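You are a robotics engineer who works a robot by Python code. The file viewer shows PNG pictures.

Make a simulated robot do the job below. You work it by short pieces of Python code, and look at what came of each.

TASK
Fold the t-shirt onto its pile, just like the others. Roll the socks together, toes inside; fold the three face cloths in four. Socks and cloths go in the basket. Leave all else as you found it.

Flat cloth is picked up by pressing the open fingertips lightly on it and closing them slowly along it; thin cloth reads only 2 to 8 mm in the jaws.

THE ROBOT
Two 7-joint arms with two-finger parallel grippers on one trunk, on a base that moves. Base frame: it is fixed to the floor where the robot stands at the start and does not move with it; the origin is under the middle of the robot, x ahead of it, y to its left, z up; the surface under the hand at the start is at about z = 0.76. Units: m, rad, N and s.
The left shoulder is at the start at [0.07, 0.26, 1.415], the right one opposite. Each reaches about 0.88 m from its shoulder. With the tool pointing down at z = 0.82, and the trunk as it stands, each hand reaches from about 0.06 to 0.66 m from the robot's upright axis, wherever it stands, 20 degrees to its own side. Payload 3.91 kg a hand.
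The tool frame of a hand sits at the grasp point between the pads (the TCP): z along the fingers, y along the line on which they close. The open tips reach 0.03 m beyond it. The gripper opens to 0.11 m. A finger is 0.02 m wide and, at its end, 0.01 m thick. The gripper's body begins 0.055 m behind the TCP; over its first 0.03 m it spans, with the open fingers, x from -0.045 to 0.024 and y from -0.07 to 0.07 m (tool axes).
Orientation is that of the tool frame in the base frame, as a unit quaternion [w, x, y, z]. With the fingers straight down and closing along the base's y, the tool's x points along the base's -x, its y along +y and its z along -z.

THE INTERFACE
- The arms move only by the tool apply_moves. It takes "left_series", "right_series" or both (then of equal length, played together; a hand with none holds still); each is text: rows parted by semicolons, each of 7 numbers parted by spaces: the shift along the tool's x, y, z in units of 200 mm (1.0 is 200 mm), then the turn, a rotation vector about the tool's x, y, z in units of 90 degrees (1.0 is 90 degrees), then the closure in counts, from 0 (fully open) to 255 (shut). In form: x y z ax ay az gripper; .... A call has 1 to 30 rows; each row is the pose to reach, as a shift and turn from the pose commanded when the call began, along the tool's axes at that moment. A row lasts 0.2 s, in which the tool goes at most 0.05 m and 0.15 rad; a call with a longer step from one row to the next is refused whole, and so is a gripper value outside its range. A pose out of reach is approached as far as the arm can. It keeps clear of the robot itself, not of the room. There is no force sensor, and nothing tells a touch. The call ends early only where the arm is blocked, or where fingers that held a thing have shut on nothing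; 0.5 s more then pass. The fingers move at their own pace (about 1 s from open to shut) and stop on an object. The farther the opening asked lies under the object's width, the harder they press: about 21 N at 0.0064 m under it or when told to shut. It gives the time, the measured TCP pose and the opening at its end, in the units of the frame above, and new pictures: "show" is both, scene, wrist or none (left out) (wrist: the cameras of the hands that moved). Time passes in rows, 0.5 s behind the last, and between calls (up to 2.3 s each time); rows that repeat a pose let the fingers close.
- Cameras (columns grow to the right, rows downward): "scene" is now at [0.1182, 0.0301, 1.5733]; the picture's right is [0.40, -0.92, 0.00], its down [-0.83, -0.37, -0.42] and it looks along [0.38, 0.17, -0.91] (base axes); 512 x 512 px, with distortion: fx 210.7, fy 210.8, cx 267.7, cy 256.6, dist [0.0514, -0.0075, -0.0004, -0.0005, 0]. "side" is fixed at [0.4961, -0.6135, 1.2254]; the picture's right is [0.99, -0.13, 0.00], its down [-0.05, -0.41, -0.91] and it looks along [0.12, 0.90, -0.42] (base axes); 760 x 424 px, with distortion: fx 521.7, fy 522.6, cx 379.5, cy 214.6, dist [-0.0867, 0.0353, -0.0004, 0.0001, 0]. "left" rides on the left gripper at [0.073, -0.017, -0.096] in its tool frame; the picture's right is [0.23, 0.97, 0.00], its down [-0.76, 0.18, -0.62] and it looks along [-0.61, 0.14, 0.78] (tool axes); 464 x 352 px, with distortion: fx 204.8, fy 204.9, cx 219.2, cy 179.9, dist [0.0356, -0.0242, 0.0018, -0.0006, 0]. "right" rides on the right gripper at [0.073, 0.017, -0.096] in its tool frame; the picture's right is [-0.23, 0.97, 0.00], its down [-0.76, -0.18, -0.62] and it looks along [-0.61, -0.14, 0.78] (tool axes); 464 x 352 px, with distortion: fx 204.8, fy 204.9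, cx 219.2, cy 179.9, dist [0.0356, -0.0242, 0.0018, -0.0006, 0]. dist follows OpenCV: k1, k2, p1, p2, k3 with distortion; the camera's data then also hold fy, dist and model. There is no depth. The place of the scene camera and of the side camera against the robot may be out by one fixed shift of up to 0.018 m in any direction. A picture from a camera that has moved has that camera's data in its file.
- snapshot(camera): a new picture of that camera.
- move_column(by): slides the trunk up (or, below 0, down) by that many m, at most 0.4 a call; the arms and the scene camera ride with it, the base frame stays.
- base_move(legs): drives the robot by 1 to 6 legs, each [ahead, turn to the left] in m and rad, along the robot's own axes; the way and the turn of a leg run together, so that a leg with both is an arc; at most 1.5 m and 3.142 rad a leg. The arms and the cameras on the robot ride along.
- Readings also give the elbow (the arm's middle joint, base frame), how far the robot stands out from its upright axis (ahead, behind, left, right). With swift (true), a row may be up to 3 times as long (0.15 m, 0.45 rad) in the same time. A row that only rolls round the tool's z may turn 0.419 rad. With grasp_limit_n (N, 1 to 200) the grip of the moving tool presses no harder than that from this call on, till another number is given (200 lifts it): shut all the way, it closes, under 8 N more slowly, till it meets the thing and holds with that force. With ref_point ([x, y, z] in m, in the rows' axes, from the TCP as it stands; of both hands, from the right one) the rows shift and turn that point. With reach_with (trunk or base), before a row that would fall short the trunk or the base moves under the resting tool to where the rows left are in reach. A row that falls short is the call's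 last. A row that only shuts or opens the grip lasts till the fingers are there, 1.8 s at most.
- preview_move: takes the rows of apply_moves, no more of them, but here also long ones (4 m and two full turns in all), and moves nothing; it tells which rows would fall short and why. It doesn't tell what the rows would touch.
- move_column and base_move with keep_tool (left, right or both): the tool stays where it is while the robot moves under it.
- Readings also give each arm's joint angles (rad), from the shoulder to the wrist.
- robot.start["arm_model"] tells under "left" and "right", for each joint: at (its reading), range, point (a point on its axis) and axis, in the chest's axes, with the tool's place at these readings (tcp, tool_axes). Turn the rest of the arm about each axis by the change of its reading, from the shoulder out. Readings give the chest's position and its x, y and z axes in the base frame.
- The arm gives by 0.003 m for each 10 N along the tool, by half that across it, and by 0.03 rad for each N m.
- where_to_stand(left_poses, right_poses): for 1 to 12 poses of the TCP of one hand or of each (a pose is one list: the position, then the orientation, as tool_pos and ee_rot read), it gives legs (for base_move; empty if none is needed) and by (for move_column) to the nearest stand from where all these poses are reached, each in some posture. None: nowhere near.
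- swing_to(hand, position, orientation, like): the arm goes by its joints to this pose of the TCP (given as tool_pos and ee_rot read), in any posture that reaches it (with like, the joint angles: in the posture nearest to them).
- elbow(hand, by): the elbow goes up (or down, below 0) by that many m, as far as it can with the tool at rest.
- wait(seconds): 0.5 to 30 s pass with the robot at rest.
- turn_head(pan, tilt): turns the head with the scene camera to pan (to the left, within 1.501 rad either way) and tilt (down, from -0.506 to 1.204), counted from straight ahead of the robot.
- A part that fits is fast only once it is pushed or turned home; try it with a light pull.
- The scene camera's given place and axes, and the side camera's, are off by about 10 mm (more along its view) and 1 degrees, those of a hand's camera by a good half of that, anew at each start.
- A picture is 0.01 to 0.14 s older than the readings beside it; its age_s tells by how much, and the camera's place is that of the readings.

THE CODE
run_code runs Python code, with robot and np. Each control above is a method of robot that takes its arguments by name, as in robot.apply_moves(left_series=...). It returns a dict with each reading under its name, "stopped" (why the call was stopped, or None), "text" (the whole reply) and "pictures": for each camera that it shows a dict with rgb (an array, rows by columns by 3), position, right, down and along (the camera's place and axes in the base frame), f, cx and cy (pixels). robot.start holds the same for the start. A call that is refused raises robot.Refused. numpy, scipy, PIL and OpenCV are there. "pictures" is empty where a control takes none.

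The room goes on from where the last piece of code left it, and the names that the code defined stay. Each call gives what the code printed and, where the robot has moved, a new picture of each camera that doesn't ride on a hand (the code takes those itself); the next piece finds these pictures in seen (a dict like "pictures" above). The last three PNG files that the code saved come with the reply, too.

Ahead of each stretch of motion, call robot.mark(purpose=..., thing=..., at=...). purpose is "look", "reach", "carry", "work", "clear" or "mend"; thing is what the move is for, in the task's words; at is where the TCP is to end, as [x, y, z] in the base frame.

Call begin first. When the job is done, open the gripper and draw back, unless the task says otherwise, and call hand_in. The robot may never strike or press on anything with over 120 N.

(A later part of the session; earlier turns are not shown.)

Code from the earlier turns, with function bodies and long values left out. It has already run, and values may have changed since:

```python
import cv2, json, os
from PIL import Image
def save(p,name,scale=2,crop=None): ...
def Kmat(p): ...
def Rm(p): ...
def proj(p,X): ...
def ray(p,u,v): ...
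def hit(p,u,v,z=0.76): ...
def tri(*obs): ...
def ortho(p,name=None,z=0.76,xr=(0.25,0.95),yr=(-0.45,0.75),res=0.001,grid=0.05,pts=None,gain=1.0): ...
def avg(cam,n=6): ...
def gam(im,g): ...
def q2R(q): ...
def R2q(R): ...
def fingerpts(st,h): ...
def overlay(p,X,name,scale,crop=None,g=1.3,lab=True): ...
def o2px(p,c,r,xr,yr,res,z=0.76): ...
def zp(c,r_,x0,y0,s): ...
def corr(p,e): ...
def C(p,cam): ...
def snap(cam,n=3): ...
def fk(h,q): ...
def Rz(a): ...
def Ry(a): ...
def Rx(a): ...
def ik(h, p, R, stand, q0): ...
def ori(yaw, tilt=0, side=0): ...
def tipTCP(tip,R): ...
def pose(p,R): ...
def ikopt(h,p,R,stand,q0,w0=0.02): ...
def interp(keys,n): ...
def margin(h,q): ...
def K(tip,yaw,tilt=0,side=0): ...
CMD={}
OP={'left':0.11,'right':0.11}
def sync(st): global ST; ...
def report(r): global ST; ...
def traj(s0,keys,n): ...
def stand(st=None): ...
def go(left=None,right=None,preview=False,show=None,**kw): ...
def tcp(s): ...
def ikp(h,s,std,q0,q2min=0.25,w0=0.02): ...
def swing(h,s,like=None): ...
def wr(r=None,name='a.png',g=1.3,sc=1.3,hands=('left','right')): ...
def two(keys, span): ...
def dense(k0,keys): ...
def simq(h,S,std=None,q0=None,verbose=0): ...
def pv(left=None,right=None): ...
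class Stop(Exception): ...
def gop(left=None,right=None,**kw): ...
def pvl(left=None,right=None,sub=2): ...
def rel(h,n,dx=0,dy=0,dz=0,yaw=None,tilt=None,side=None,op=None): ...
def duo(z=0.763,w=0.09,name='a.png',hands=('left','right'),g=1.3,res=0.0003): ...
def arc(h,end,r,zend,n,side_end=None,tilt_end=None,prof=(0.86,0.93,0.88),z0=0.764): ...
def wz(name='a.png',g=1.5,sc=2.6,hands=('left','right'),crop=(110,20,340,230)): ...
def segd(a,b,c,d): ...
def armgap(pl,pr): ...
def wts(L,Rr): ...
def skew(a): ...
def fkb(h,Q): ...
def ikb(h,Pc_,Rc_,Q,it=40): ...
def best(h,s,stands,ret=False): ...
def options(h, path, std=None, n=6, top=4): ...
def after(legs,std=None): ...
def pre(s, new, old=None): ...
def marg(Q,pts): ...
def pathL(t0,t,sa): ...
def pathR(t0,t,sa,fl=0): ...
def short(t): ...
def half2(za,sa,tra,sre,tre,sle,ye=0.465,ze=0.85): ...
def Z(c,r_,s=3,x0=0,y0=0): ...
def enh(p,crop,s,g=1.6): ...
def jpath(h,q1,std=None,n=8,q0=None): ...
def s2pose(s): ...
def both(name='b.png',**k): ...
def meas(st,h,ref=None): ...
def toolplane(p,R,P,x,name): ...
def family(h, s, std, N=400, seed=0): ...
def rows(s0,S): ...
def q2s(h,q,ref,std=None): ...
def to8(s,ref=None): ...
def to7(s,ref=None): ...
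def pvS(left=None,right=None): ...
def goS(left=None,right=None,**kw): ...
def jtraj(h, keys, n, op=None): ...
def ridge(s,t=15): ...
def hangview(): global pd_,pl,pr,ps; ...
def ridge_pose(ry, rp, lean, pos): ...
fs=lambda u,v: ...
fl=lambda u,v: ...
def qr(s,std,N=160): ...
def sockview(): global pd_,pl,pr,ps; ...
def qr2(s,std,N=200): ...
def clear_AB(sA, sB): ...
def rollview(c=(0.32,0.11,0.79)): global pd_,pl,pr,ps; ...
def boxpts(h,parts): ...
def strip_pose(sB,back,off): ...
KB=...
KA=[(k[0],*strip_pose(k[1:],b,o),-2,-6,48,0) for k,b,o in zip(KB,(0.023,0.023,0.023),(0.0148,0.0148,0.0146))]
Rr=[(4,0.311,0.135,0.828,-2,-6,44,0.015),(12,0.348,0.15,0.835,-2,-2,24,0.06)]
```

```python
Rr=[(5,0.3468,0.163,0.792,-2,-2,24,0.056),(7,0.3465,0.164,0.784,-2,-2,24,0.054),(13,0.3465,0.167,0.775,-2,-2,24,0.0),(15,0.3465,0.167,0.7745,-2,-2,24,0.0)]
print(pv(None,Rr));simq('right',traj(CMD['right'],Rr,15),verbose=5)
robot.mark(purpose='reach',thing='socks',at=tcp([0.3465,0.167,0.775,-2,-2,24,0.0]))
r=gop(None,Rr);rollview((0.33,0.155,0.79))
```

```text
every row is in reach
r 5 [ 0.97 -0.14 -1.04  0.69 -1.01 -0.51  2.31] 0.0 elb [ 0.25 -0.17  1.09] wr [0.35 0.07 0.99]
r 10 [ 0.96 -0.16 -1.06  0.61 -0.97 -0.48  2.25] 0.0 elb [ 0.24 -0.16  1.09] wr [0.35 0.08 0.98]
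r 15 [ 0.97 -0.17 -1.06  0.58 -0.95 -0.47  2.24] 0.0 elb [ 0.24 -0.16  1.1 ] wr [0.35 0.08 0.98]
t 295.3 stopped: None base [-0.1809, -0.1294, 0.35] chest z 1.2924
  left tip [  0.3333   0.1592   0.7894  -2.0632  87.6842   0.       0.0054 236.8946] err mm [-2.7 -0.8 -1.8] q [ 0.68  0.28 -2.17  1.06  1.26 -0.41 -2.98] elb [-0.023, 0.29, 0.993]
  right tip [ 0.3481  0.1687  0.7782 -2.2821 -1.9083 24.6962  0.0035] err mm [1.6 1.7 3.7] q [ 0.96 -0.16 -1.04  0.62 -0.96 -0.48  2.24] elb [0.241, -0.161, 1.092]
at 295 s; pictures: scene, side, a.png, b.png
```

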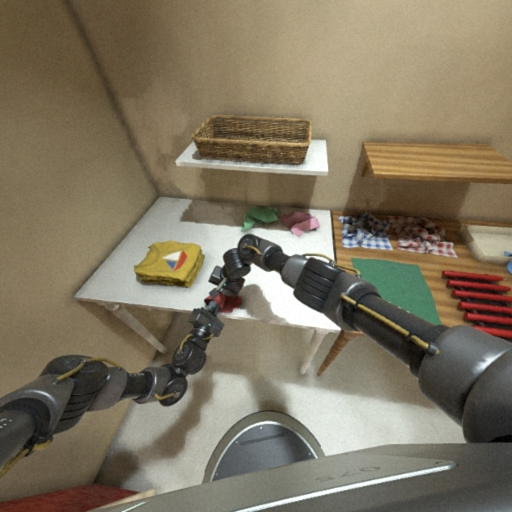

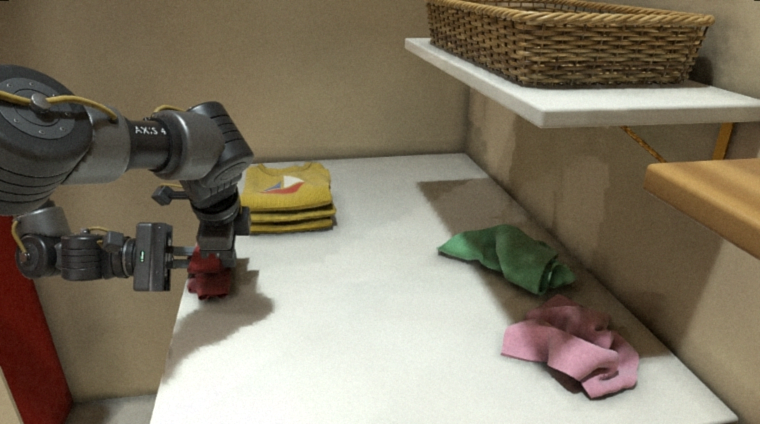

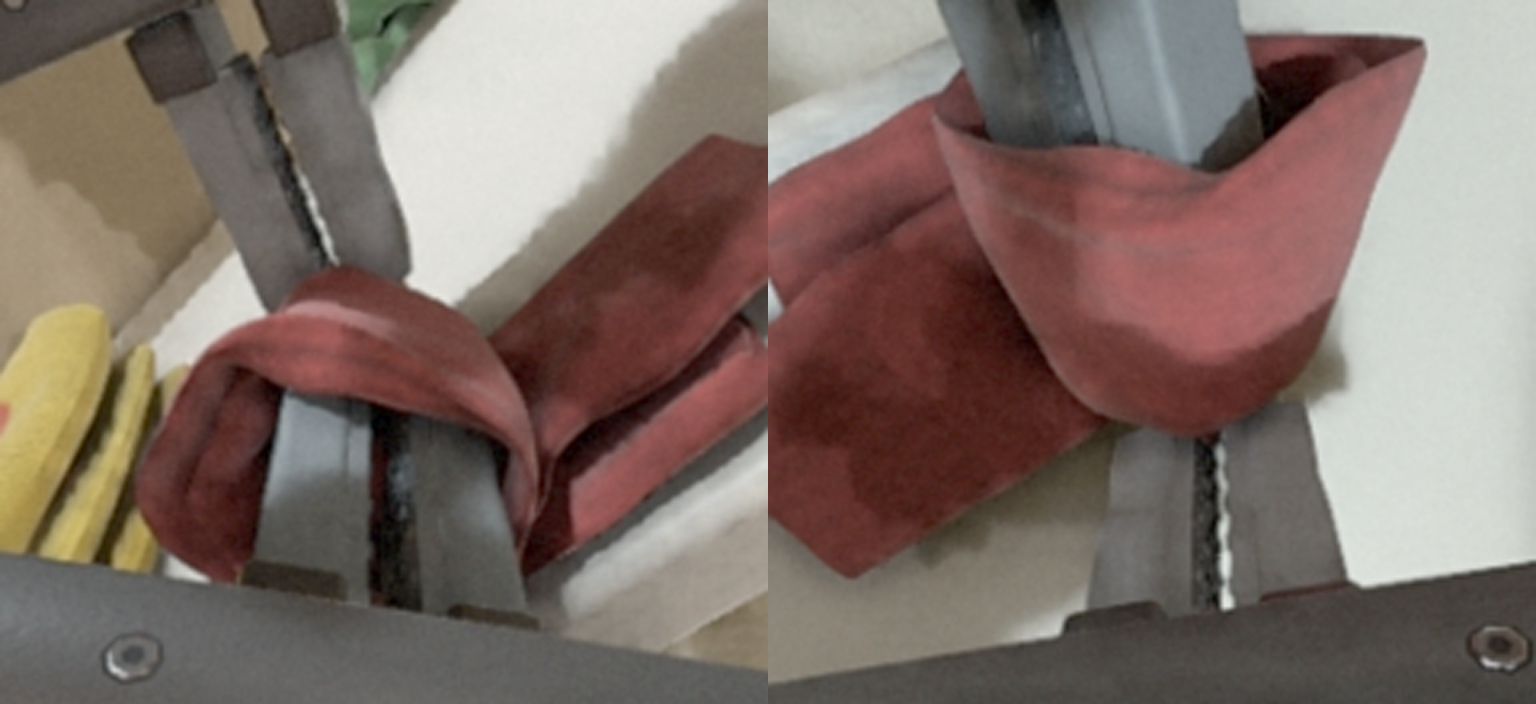

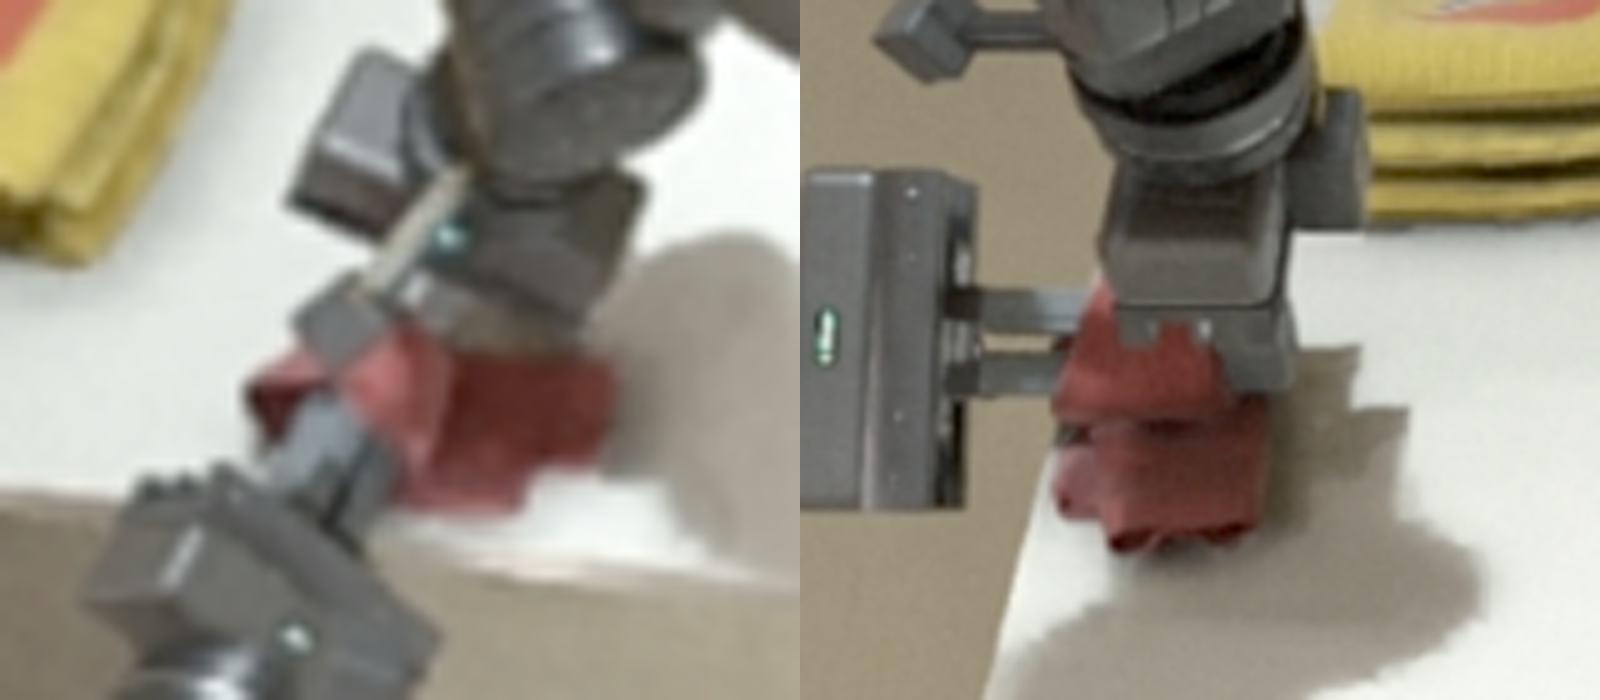

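```python
robot.mark(purpose='clear',thing='socks',at=tcp([0.314,0.161,0.791,-2,88,0,0.01]))
L=[(4,0.3345,0.16,0.7915,-2,88,0,0.0103,235),(12,0.314,0.1607,0.7915,-2,88,0,0.0103,220)]
r=gop(L,None);rollview((0.32,0.155,0.79))
```

```text
t 298.2 stopped: None base [-0.1809, -0.1294, 0.35] chest z 1.2924
  left tip [  0.3137   0.1613   0.7921  -2.0492  88.0461   0.       0.0089 220.0144] err mm [-0.3  0.6  0.6] q [ 0.64  0.33 -2.11  1.14  1.28 -0.36 -2.78] elb [-0.041, 0.301, 0.989]
  right tip [ 0.3455  0.1674  0.7758 -2.0391 -1.9642 24.3387  0.0031] err mm [-1.   0.4  1.3] q [ 0.96 -0.16 -1.04  0.61 -0.96 -0.48  2.24] elb [0.24, -0.161, 1.092]
at 298 s; pictures: scene, side, a.png, b.png
```

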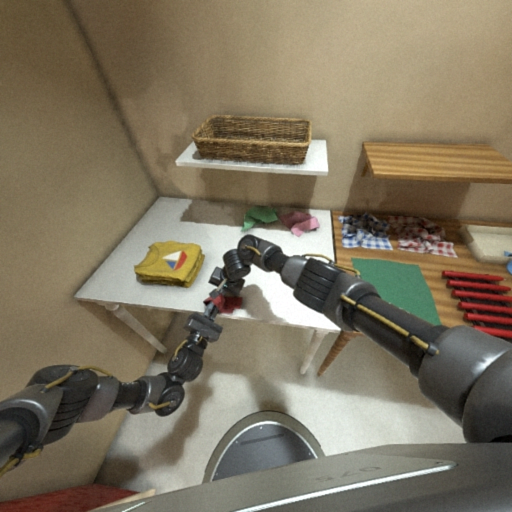

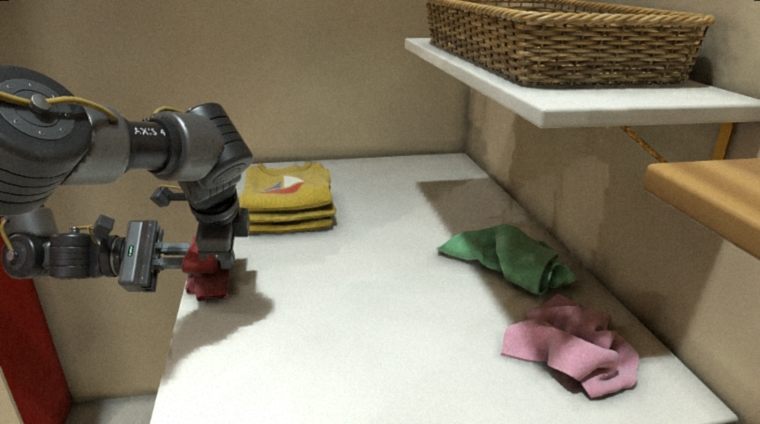

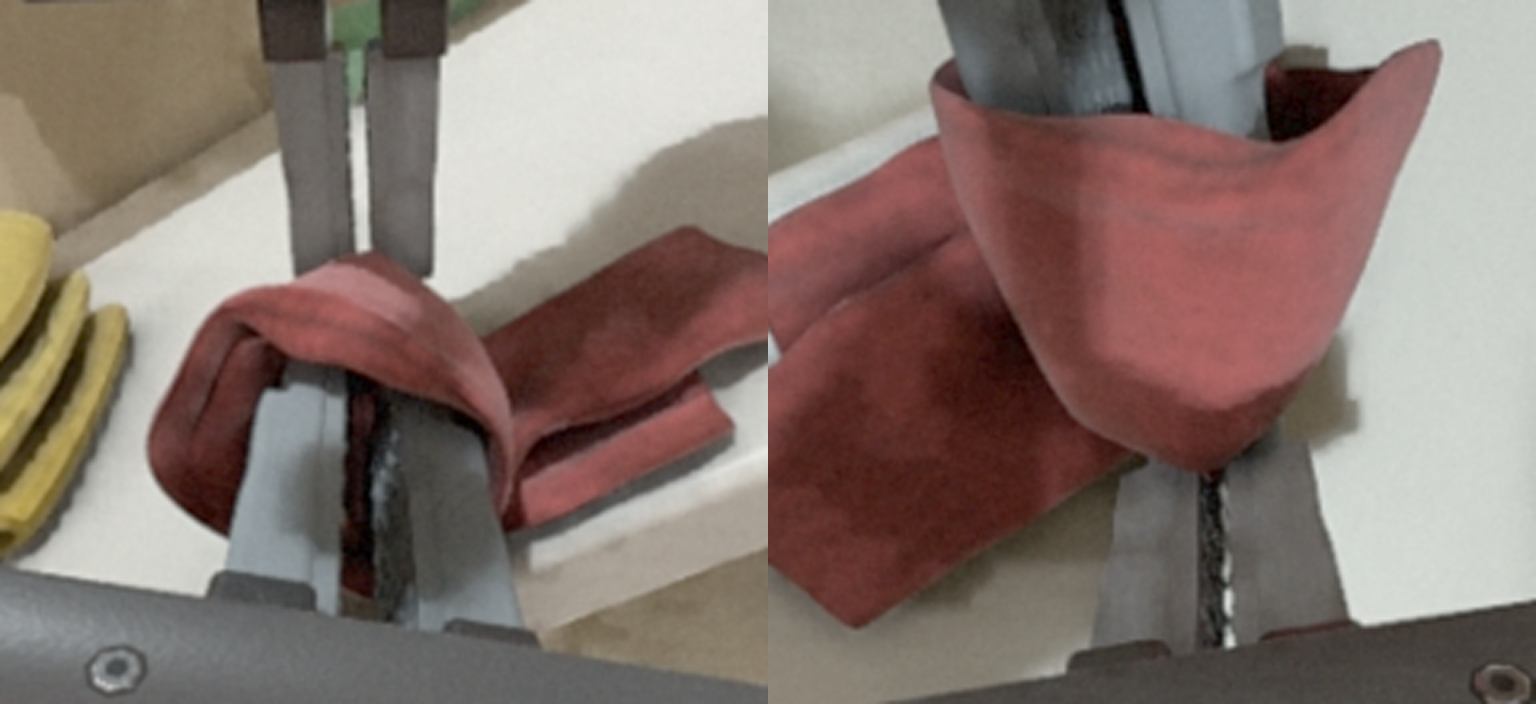

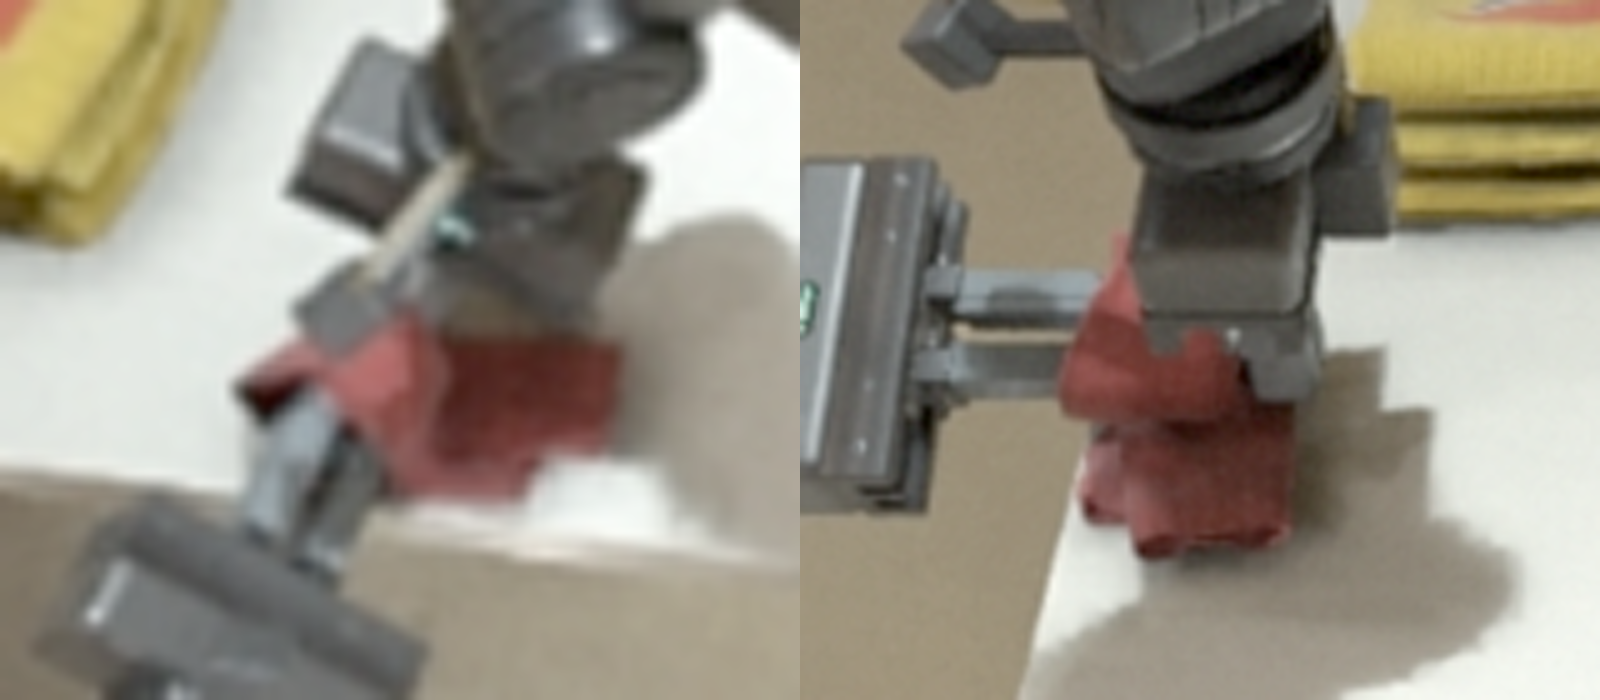

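```python
robot.mark(purpose='clear',thing='socks',at=tcp([0.25,0.163,0.793,-2,88,0,0.01]))
L=[(14,0.25,0.163,0.7935,-2,88,0,0.0103,213)]
r=gop(L,None);rollview((0.31,0.155,0.79))
```

```text
t 301.4 stopped: None base [-0.1809, -0.1294, 0.35] chest z 1.2928
  left tip [  0.2499   0.1636   0.7942  -1.9829  88.1411   0.       0.0089 213.1722] err mm [-0.1  0.6  0.7] q [ 0.49  0.45 -1.94  1.34  1.3  -0.2  -2.87] elb [-0.103, 0.322, 0.975]
  right tip [ 0.3454  0.1678  0.7757 -2.0391 -1.9642 24.3387  0.0031] err mm [-1.1  0.8  1.2] q [ 0.96 -0.16 -1.04  0.61 -0.96 -0.48  2.24] elb [0.239, -0.16, 1.092]
at 301 s; pictures: scene, side, a.png, b.png
```

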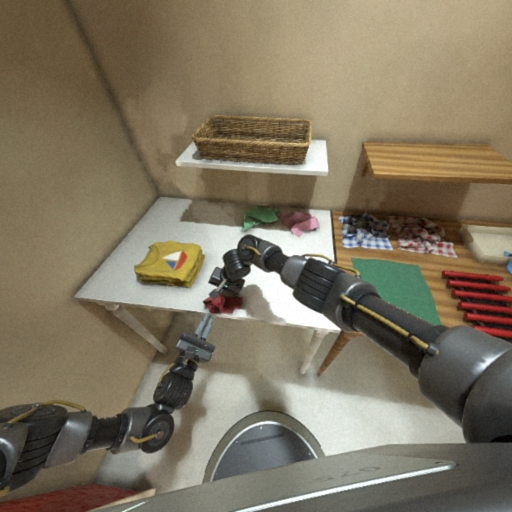

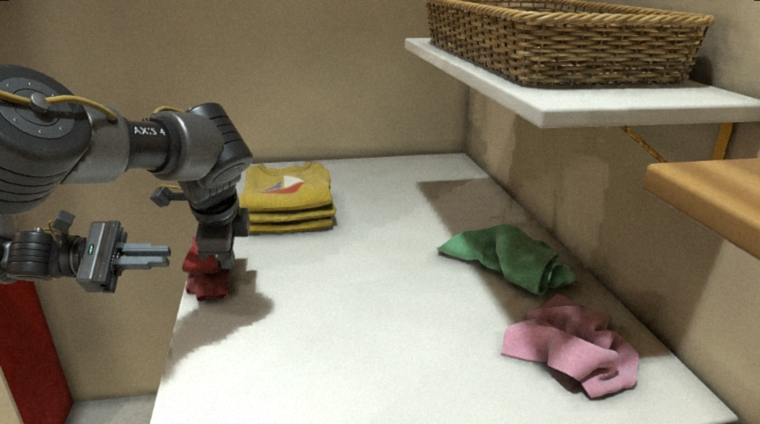

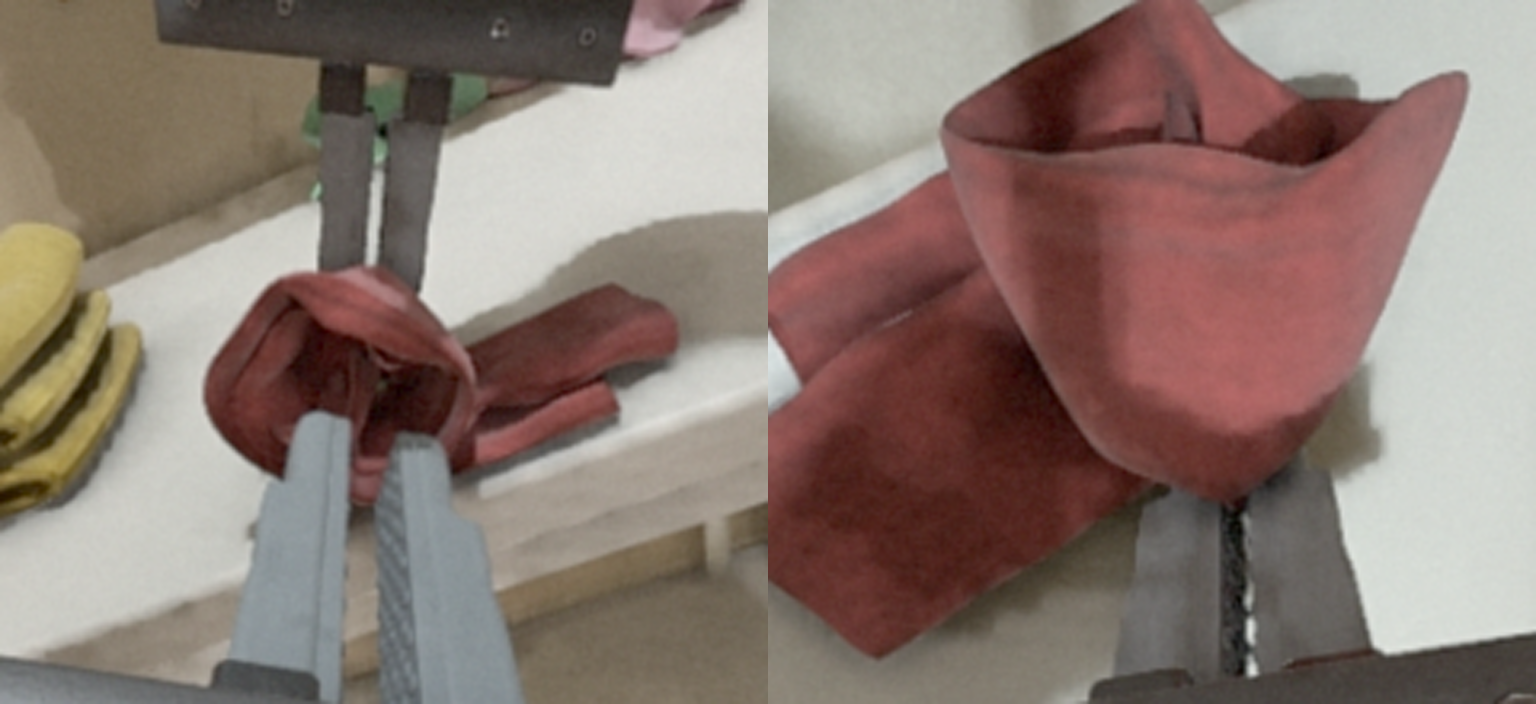

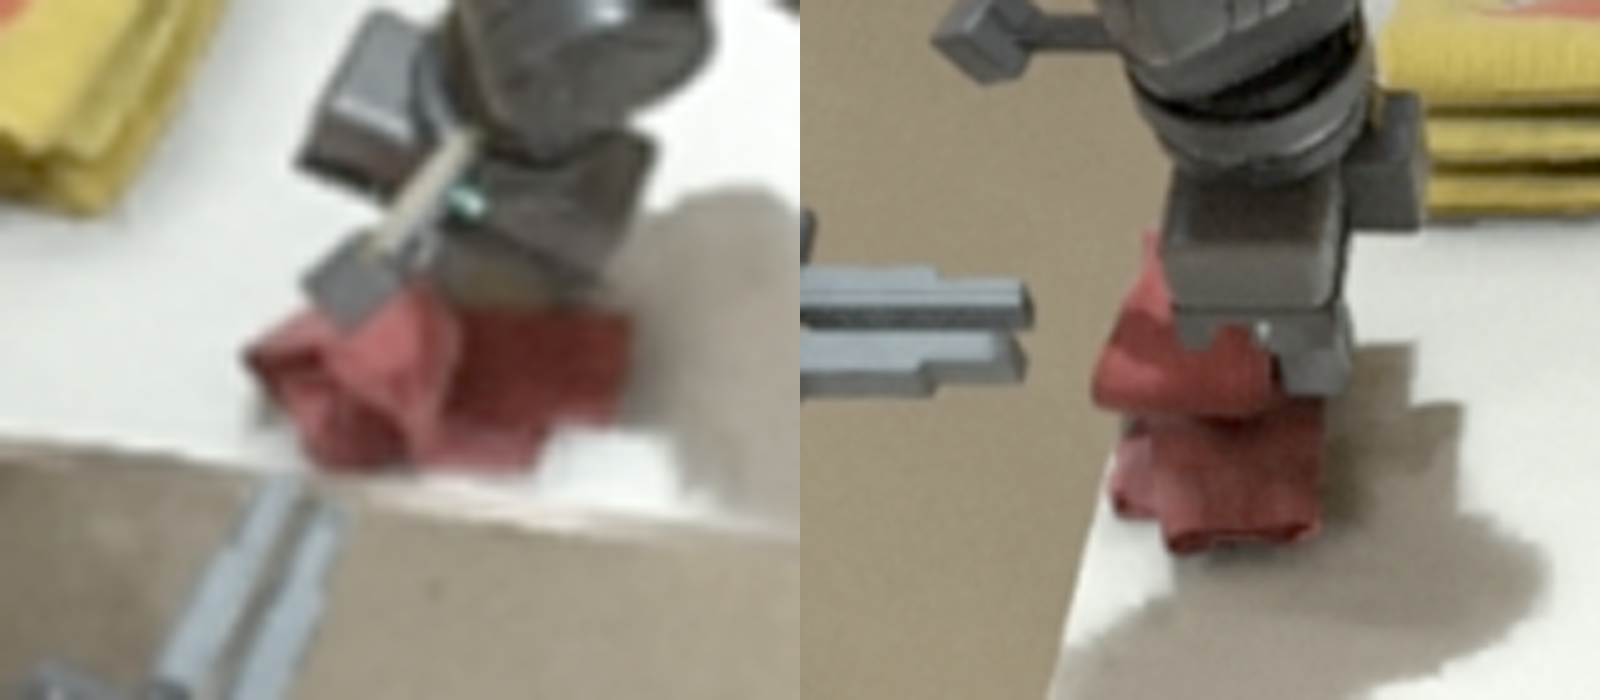

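```python
pl=snap('left',12);ps=snap('scene',10)
u,v=proj(pl,np.array([[0.29,0.162,0.79]]))[0];print(u,v)
im=gam(pl['rgb'],2.0)[int(v)-60:int(v)+55,int(u)-60:int(u)+110]
im=cv2.resize(im,None,fx=8,fy=8,interpolation=cv2.INTER_CUBIC).astype(np.float32)
im=np.clip(im+1.5*(im-cv2.GaussianBlur(im,(0,0),10)),0,255).astype(np.uint8);Image.fromarray(im).save('a.png')
def yzplane(p,x,yr,zr,res=0.0002,g=1.7):
    ys=np.arange(yr[1],yr[0],-res);zs=np.arange(zr[1],zr[0],-res);YY,ZZ=np.meshgrid(ys,zs)
    uv=proj(p,np.stack([np.full(YY.size,x),YY.ravel(),ZZ.ravel()],1)).astype(np.float32)
    im=np.ascontiguousarray(cv2.remap(gam(p['rgb'],g),uv[:,0].reshape(YY.shape),uv[:,1].reshape(YY.shape),cv2.INTER_CUBIC))
    for y in np.arange(np.ceil(yr[0]*50)/50,yr[1],0.02):
        c=int((yr[1]-y)/res);cv2.line(im,(c,0),(c,10),(0,255,255),1);cv2.putText(im,'%.2f'%y,(c+2,20),0,0.4,(0,255,255),1)
    for z in np.arange(np.ceil(zr[0]*50)/50,zr[1],0.02):
        c=int((zr[1]-z)/res);cv2.line(im,(0,c),(10,c),(0,255,255),1);cv2.putText(im,'%.2f'%z,(12,c+4),0,0.4,(0,255,255),1)
    return im
Image.fromarray(np.vstack([yzplane(pl,0.28,(0.06,0.23),(0.74,0.85)),yzplane(ps,0.28,(0.06,0.23),(0.74,0.85))])).save('b.png')
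```

```text
220.0343058902149 128.5302157615877
at 301 s; pictures: a.png, b.png
```

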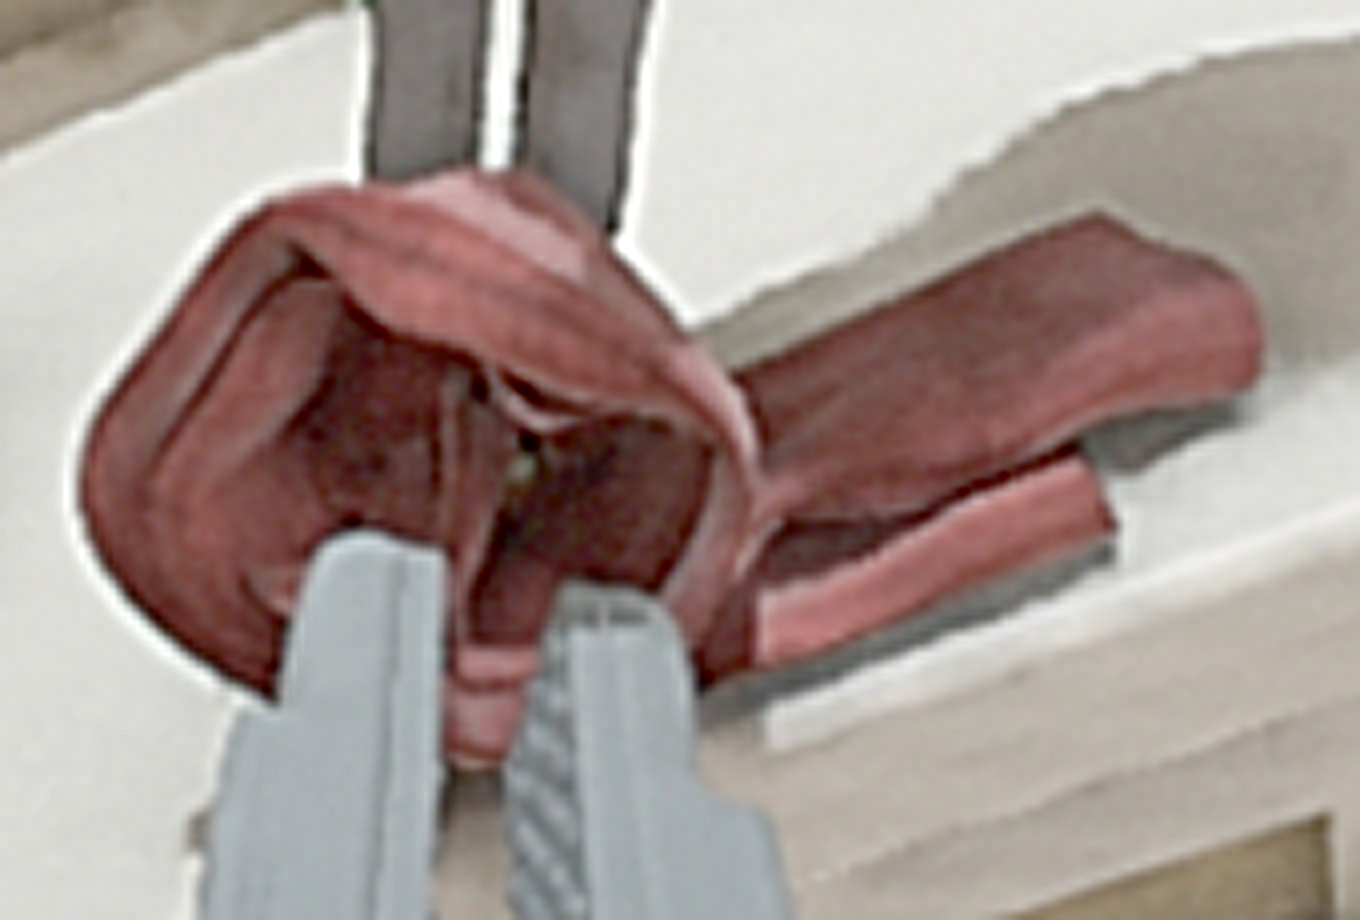

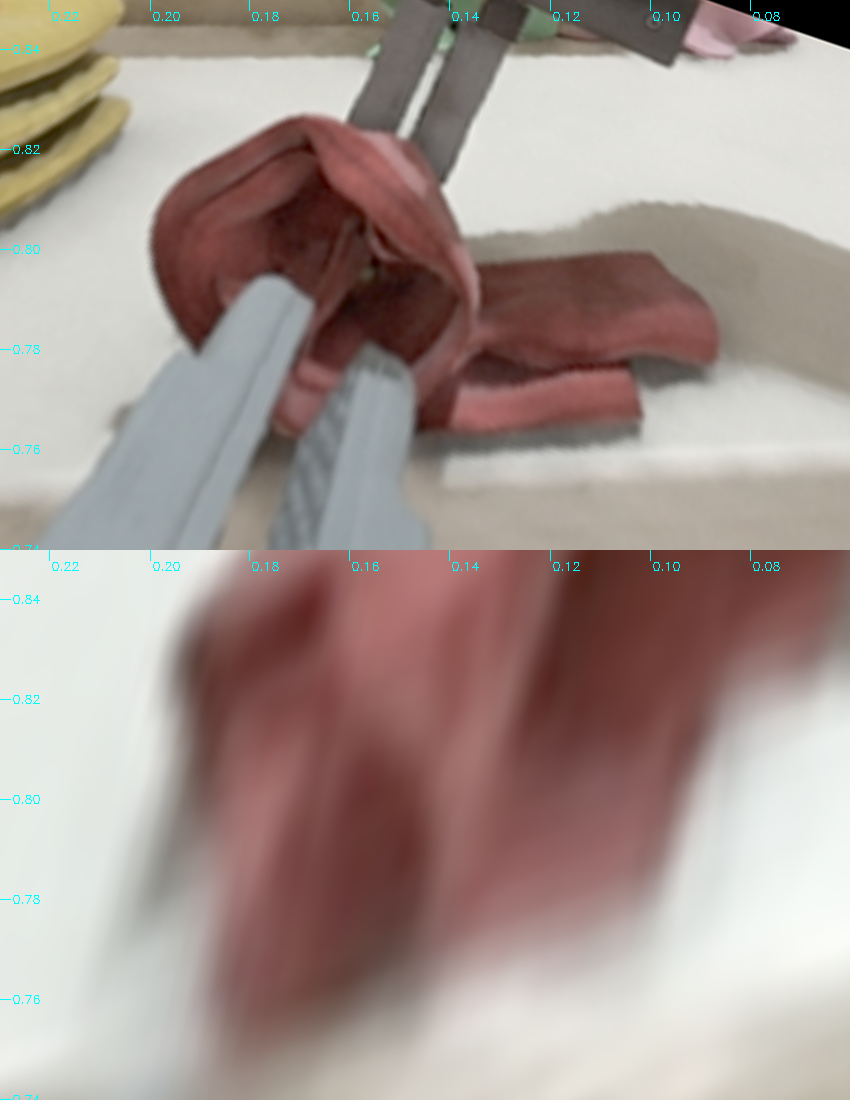

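```python
for xa in (0.318,0.325):
    print(xa,[round(clear_AB([xa,0.16,0.785,-2,-4,24,0],[0.312,0.162,0.79,-2,88,0,0,ro]),3) for ro in range(-160,170,30)])
def spin(h,ro,n,op=None):
    s0=CMD[h];S=traj(s0,[(n,*s0[:6],op if op is not None else s0[6],ro)],n)
    t=np.linspace(0,1,n+1);w=np.minimum(1,np.minimum(np.arange(n)+0.7,n-np.arange(n)-0.3)/2.0);t=np.cumsum(w)/w.sum()
    S[:,7]=s0[7]+(ro-s0[7])*t;return S
S=spin('left',-155,19,0.019);ser,mx=rows(CMD['left'],S);print(mx)
print(robot.preview_move(left_series=ser)['text'])
```

```text
0.318 [np.float64(0.023), np.float64(0.02), np.float64(0.033), np.float64(0.034), np.float64(0.022), np.float64(0.038), np.float64(0.059), np.float64(0.034), np.float64(0.022), np.float64(0.034), np.float64(0.031)]
0.325 [np.float64(0.029), np.float64(0.027), np.float64(0.034), np.float64(0.035), np.float64(0.023), np.float64(0.039), np.float64(0.059), np.float64(0.035), np.float64(0.023), np.float64(0.034), np.float64(0.032)]
[np.float64(2.7755575615628914e-17), 0.3691271061689161]
every row is in reach
at 301 s; pictures: scene, side
```

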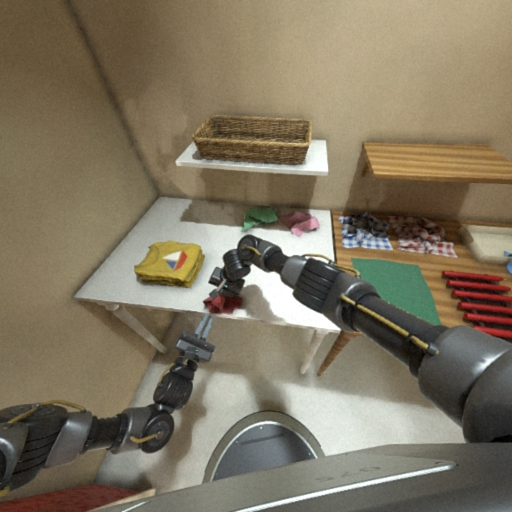

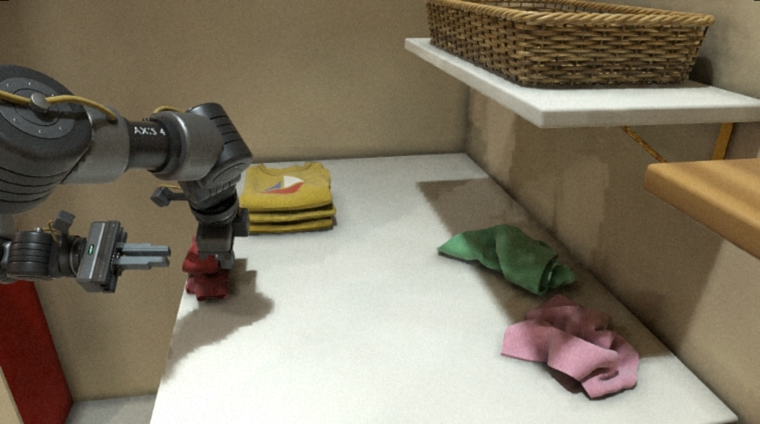

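```python
robot.mark(purpose='reach',thing='socks',at=tcp([0.312,0.163,0.792,-2,88,0,0.019]))
r=robot.apply_moves(left_series=ser);CMD['left']=S[-1].copy();OP['left']=0.019;report(r)
pl=snap('left',12)
def core(name='a.png',c=(0.29,0.162,0.79),p=None):
    p=p or snap('left',10);u,v=proj(p,np.array([c]))[0];u=int(np.clip(u,75,350));v=int(np.clip(v,60,290))
    im=gam(p['rgb'],2.0)[v-60:v+60,u-70:u+100]
    im=cv2.resize(im,None,fx=7,fy=7,interpolation=cv2.INTER_CUBIC).astype(np.float32)
    im=np.clip(im+1.2*(im-cv2.GaussianBlur(im,(0,0),10)),0,255).astype(np.uint8);Image.fromarray(im).save(name);return p
core(p=pl)
Image.fromarray(np.vstack([yzplane(pl,0.28,(0.10,0.23),(0.75,0.84),0.00015),yzplane(pl,0.295,(0.10,0.23),(0.75,0.84),0.00015)])).save('b.png')
```

```text
t 305.7 stopped: None base [-0.1809, -0.1294, 0.35] chest z 1.2927
  left tip [   0.2499    0.1634    0.7936   -2.1048   87.8751    0.        0.0169 -155.1133] err mm [-0.1  0.4  0.1] q [-0.14  0.26 -0.55  1.52  0.2   0.24  2.91] elb [-0.253, 0.206, 0.923]
  right tip [ 0.3455  0.1676  0.7758 -2.0391 -1.9642 24.3387  0.0031] err mm [-1.   0.6  1.3] q [ 0.96 -0.16 -1.04  0.61 -0.96 -0.48  2.24] elb [0.24, -0.16, 1.092]
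at 306 s; pictures: scene, side, a.png, b.png
```

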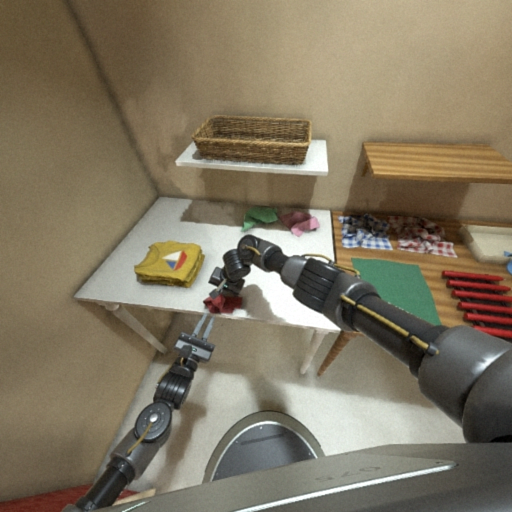

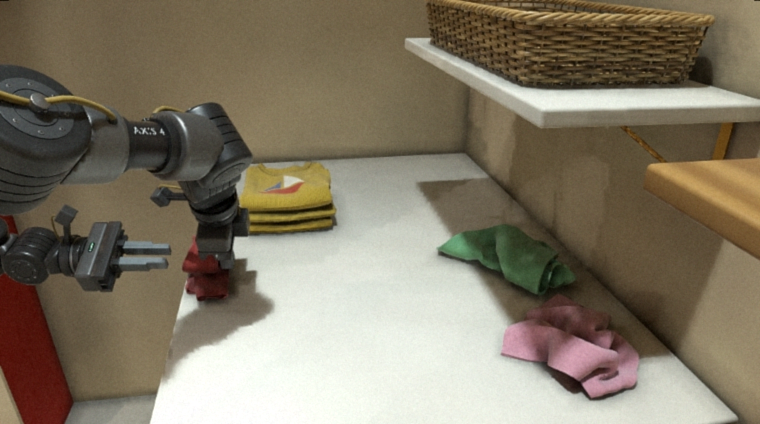

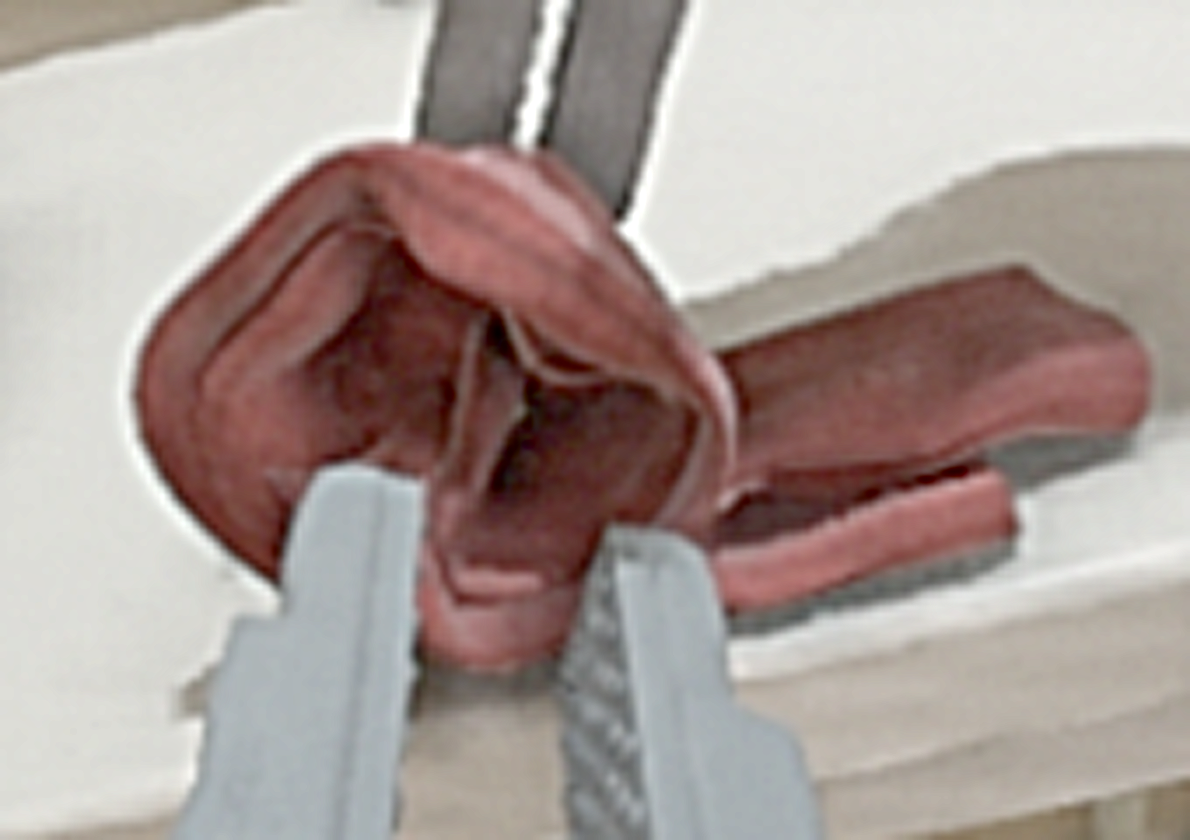

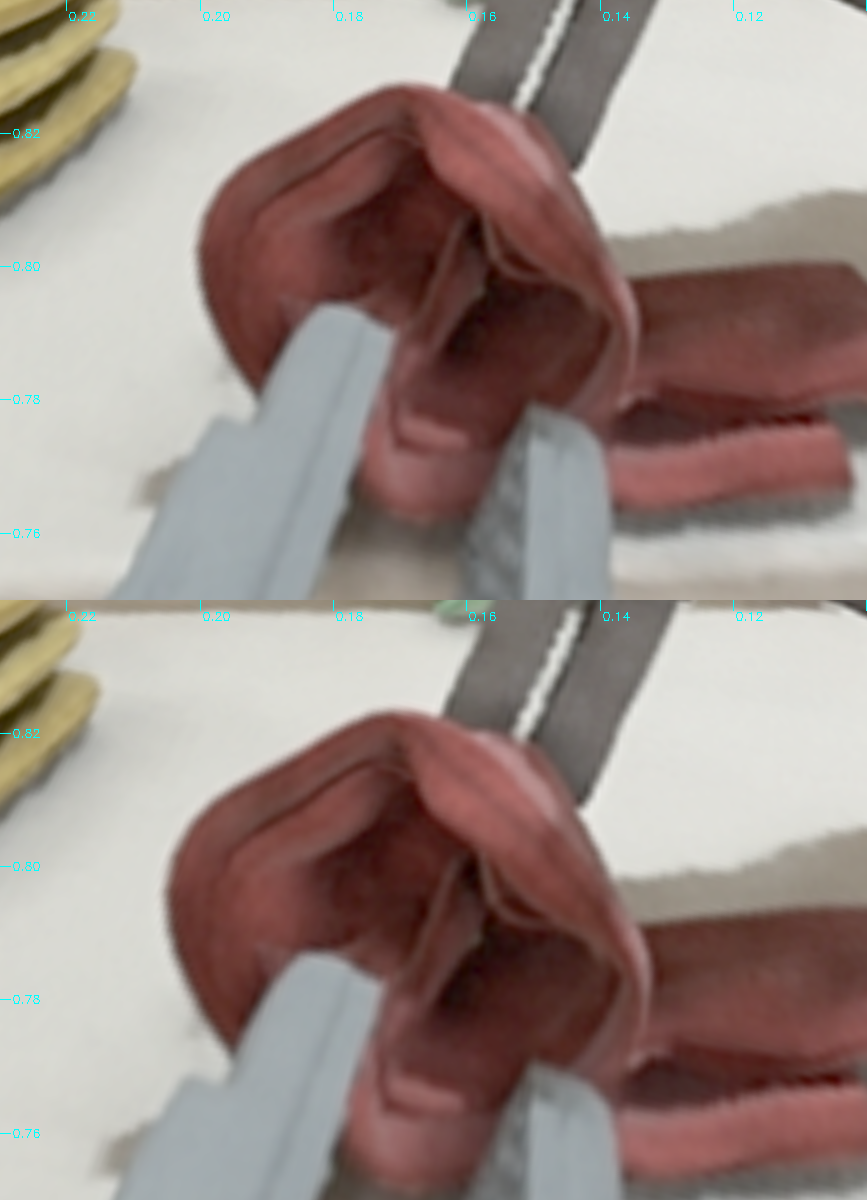

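```python
L=[(3,0.272,0.1675,0.7935,-2,87,0,0.018,-155),(7,0.296,0.1675,0.7915,-2,87,0,0.016,-155),(9,0.299,0.167,0.791,-2,87,0,0.016,-155),(13,0.311,0.1655,0.790,-2,87.5,0,0.013,-155)]
Rr=[(6,0.3465,0.167,0.7745,-2,-2,24,0.0),(11,0.347,0.163,0.785,-2,-2,24,0.05),(13,0.347,0.162,0.787,-2,-2,24,0.056)]
r=gop(L,Rr);pl=core('c.png');rollview((0.31,0.16,0.79))
```

```text
t 309.0 stopped: None base [-0.1809, -0.1294, 0.35] chest z 1.2927
  left tip [   0.3109    0.1658    0.7901   -1.9333   87.492     0.        0.0119 -154.8616] err mm [-0.1  0.3  0.1] q [-0.04  0.1  -0.36  1.37 -0.03  0.24  2.77] elb [-0.198, 0.169, 0.914]
  right tip [ 0.3459  0.1626  0.7884 -1.927  -1.9401 24.341   0.0564] err mm [-1.1  0.6  1.4] q [ 0.95 -0.13 -1.02  0.7  -1.   -0.52  2.29] elb [0.246, -0.171, 1.09]
at 309 s; pictures: scene, side, c.png, a.png, b.png
```

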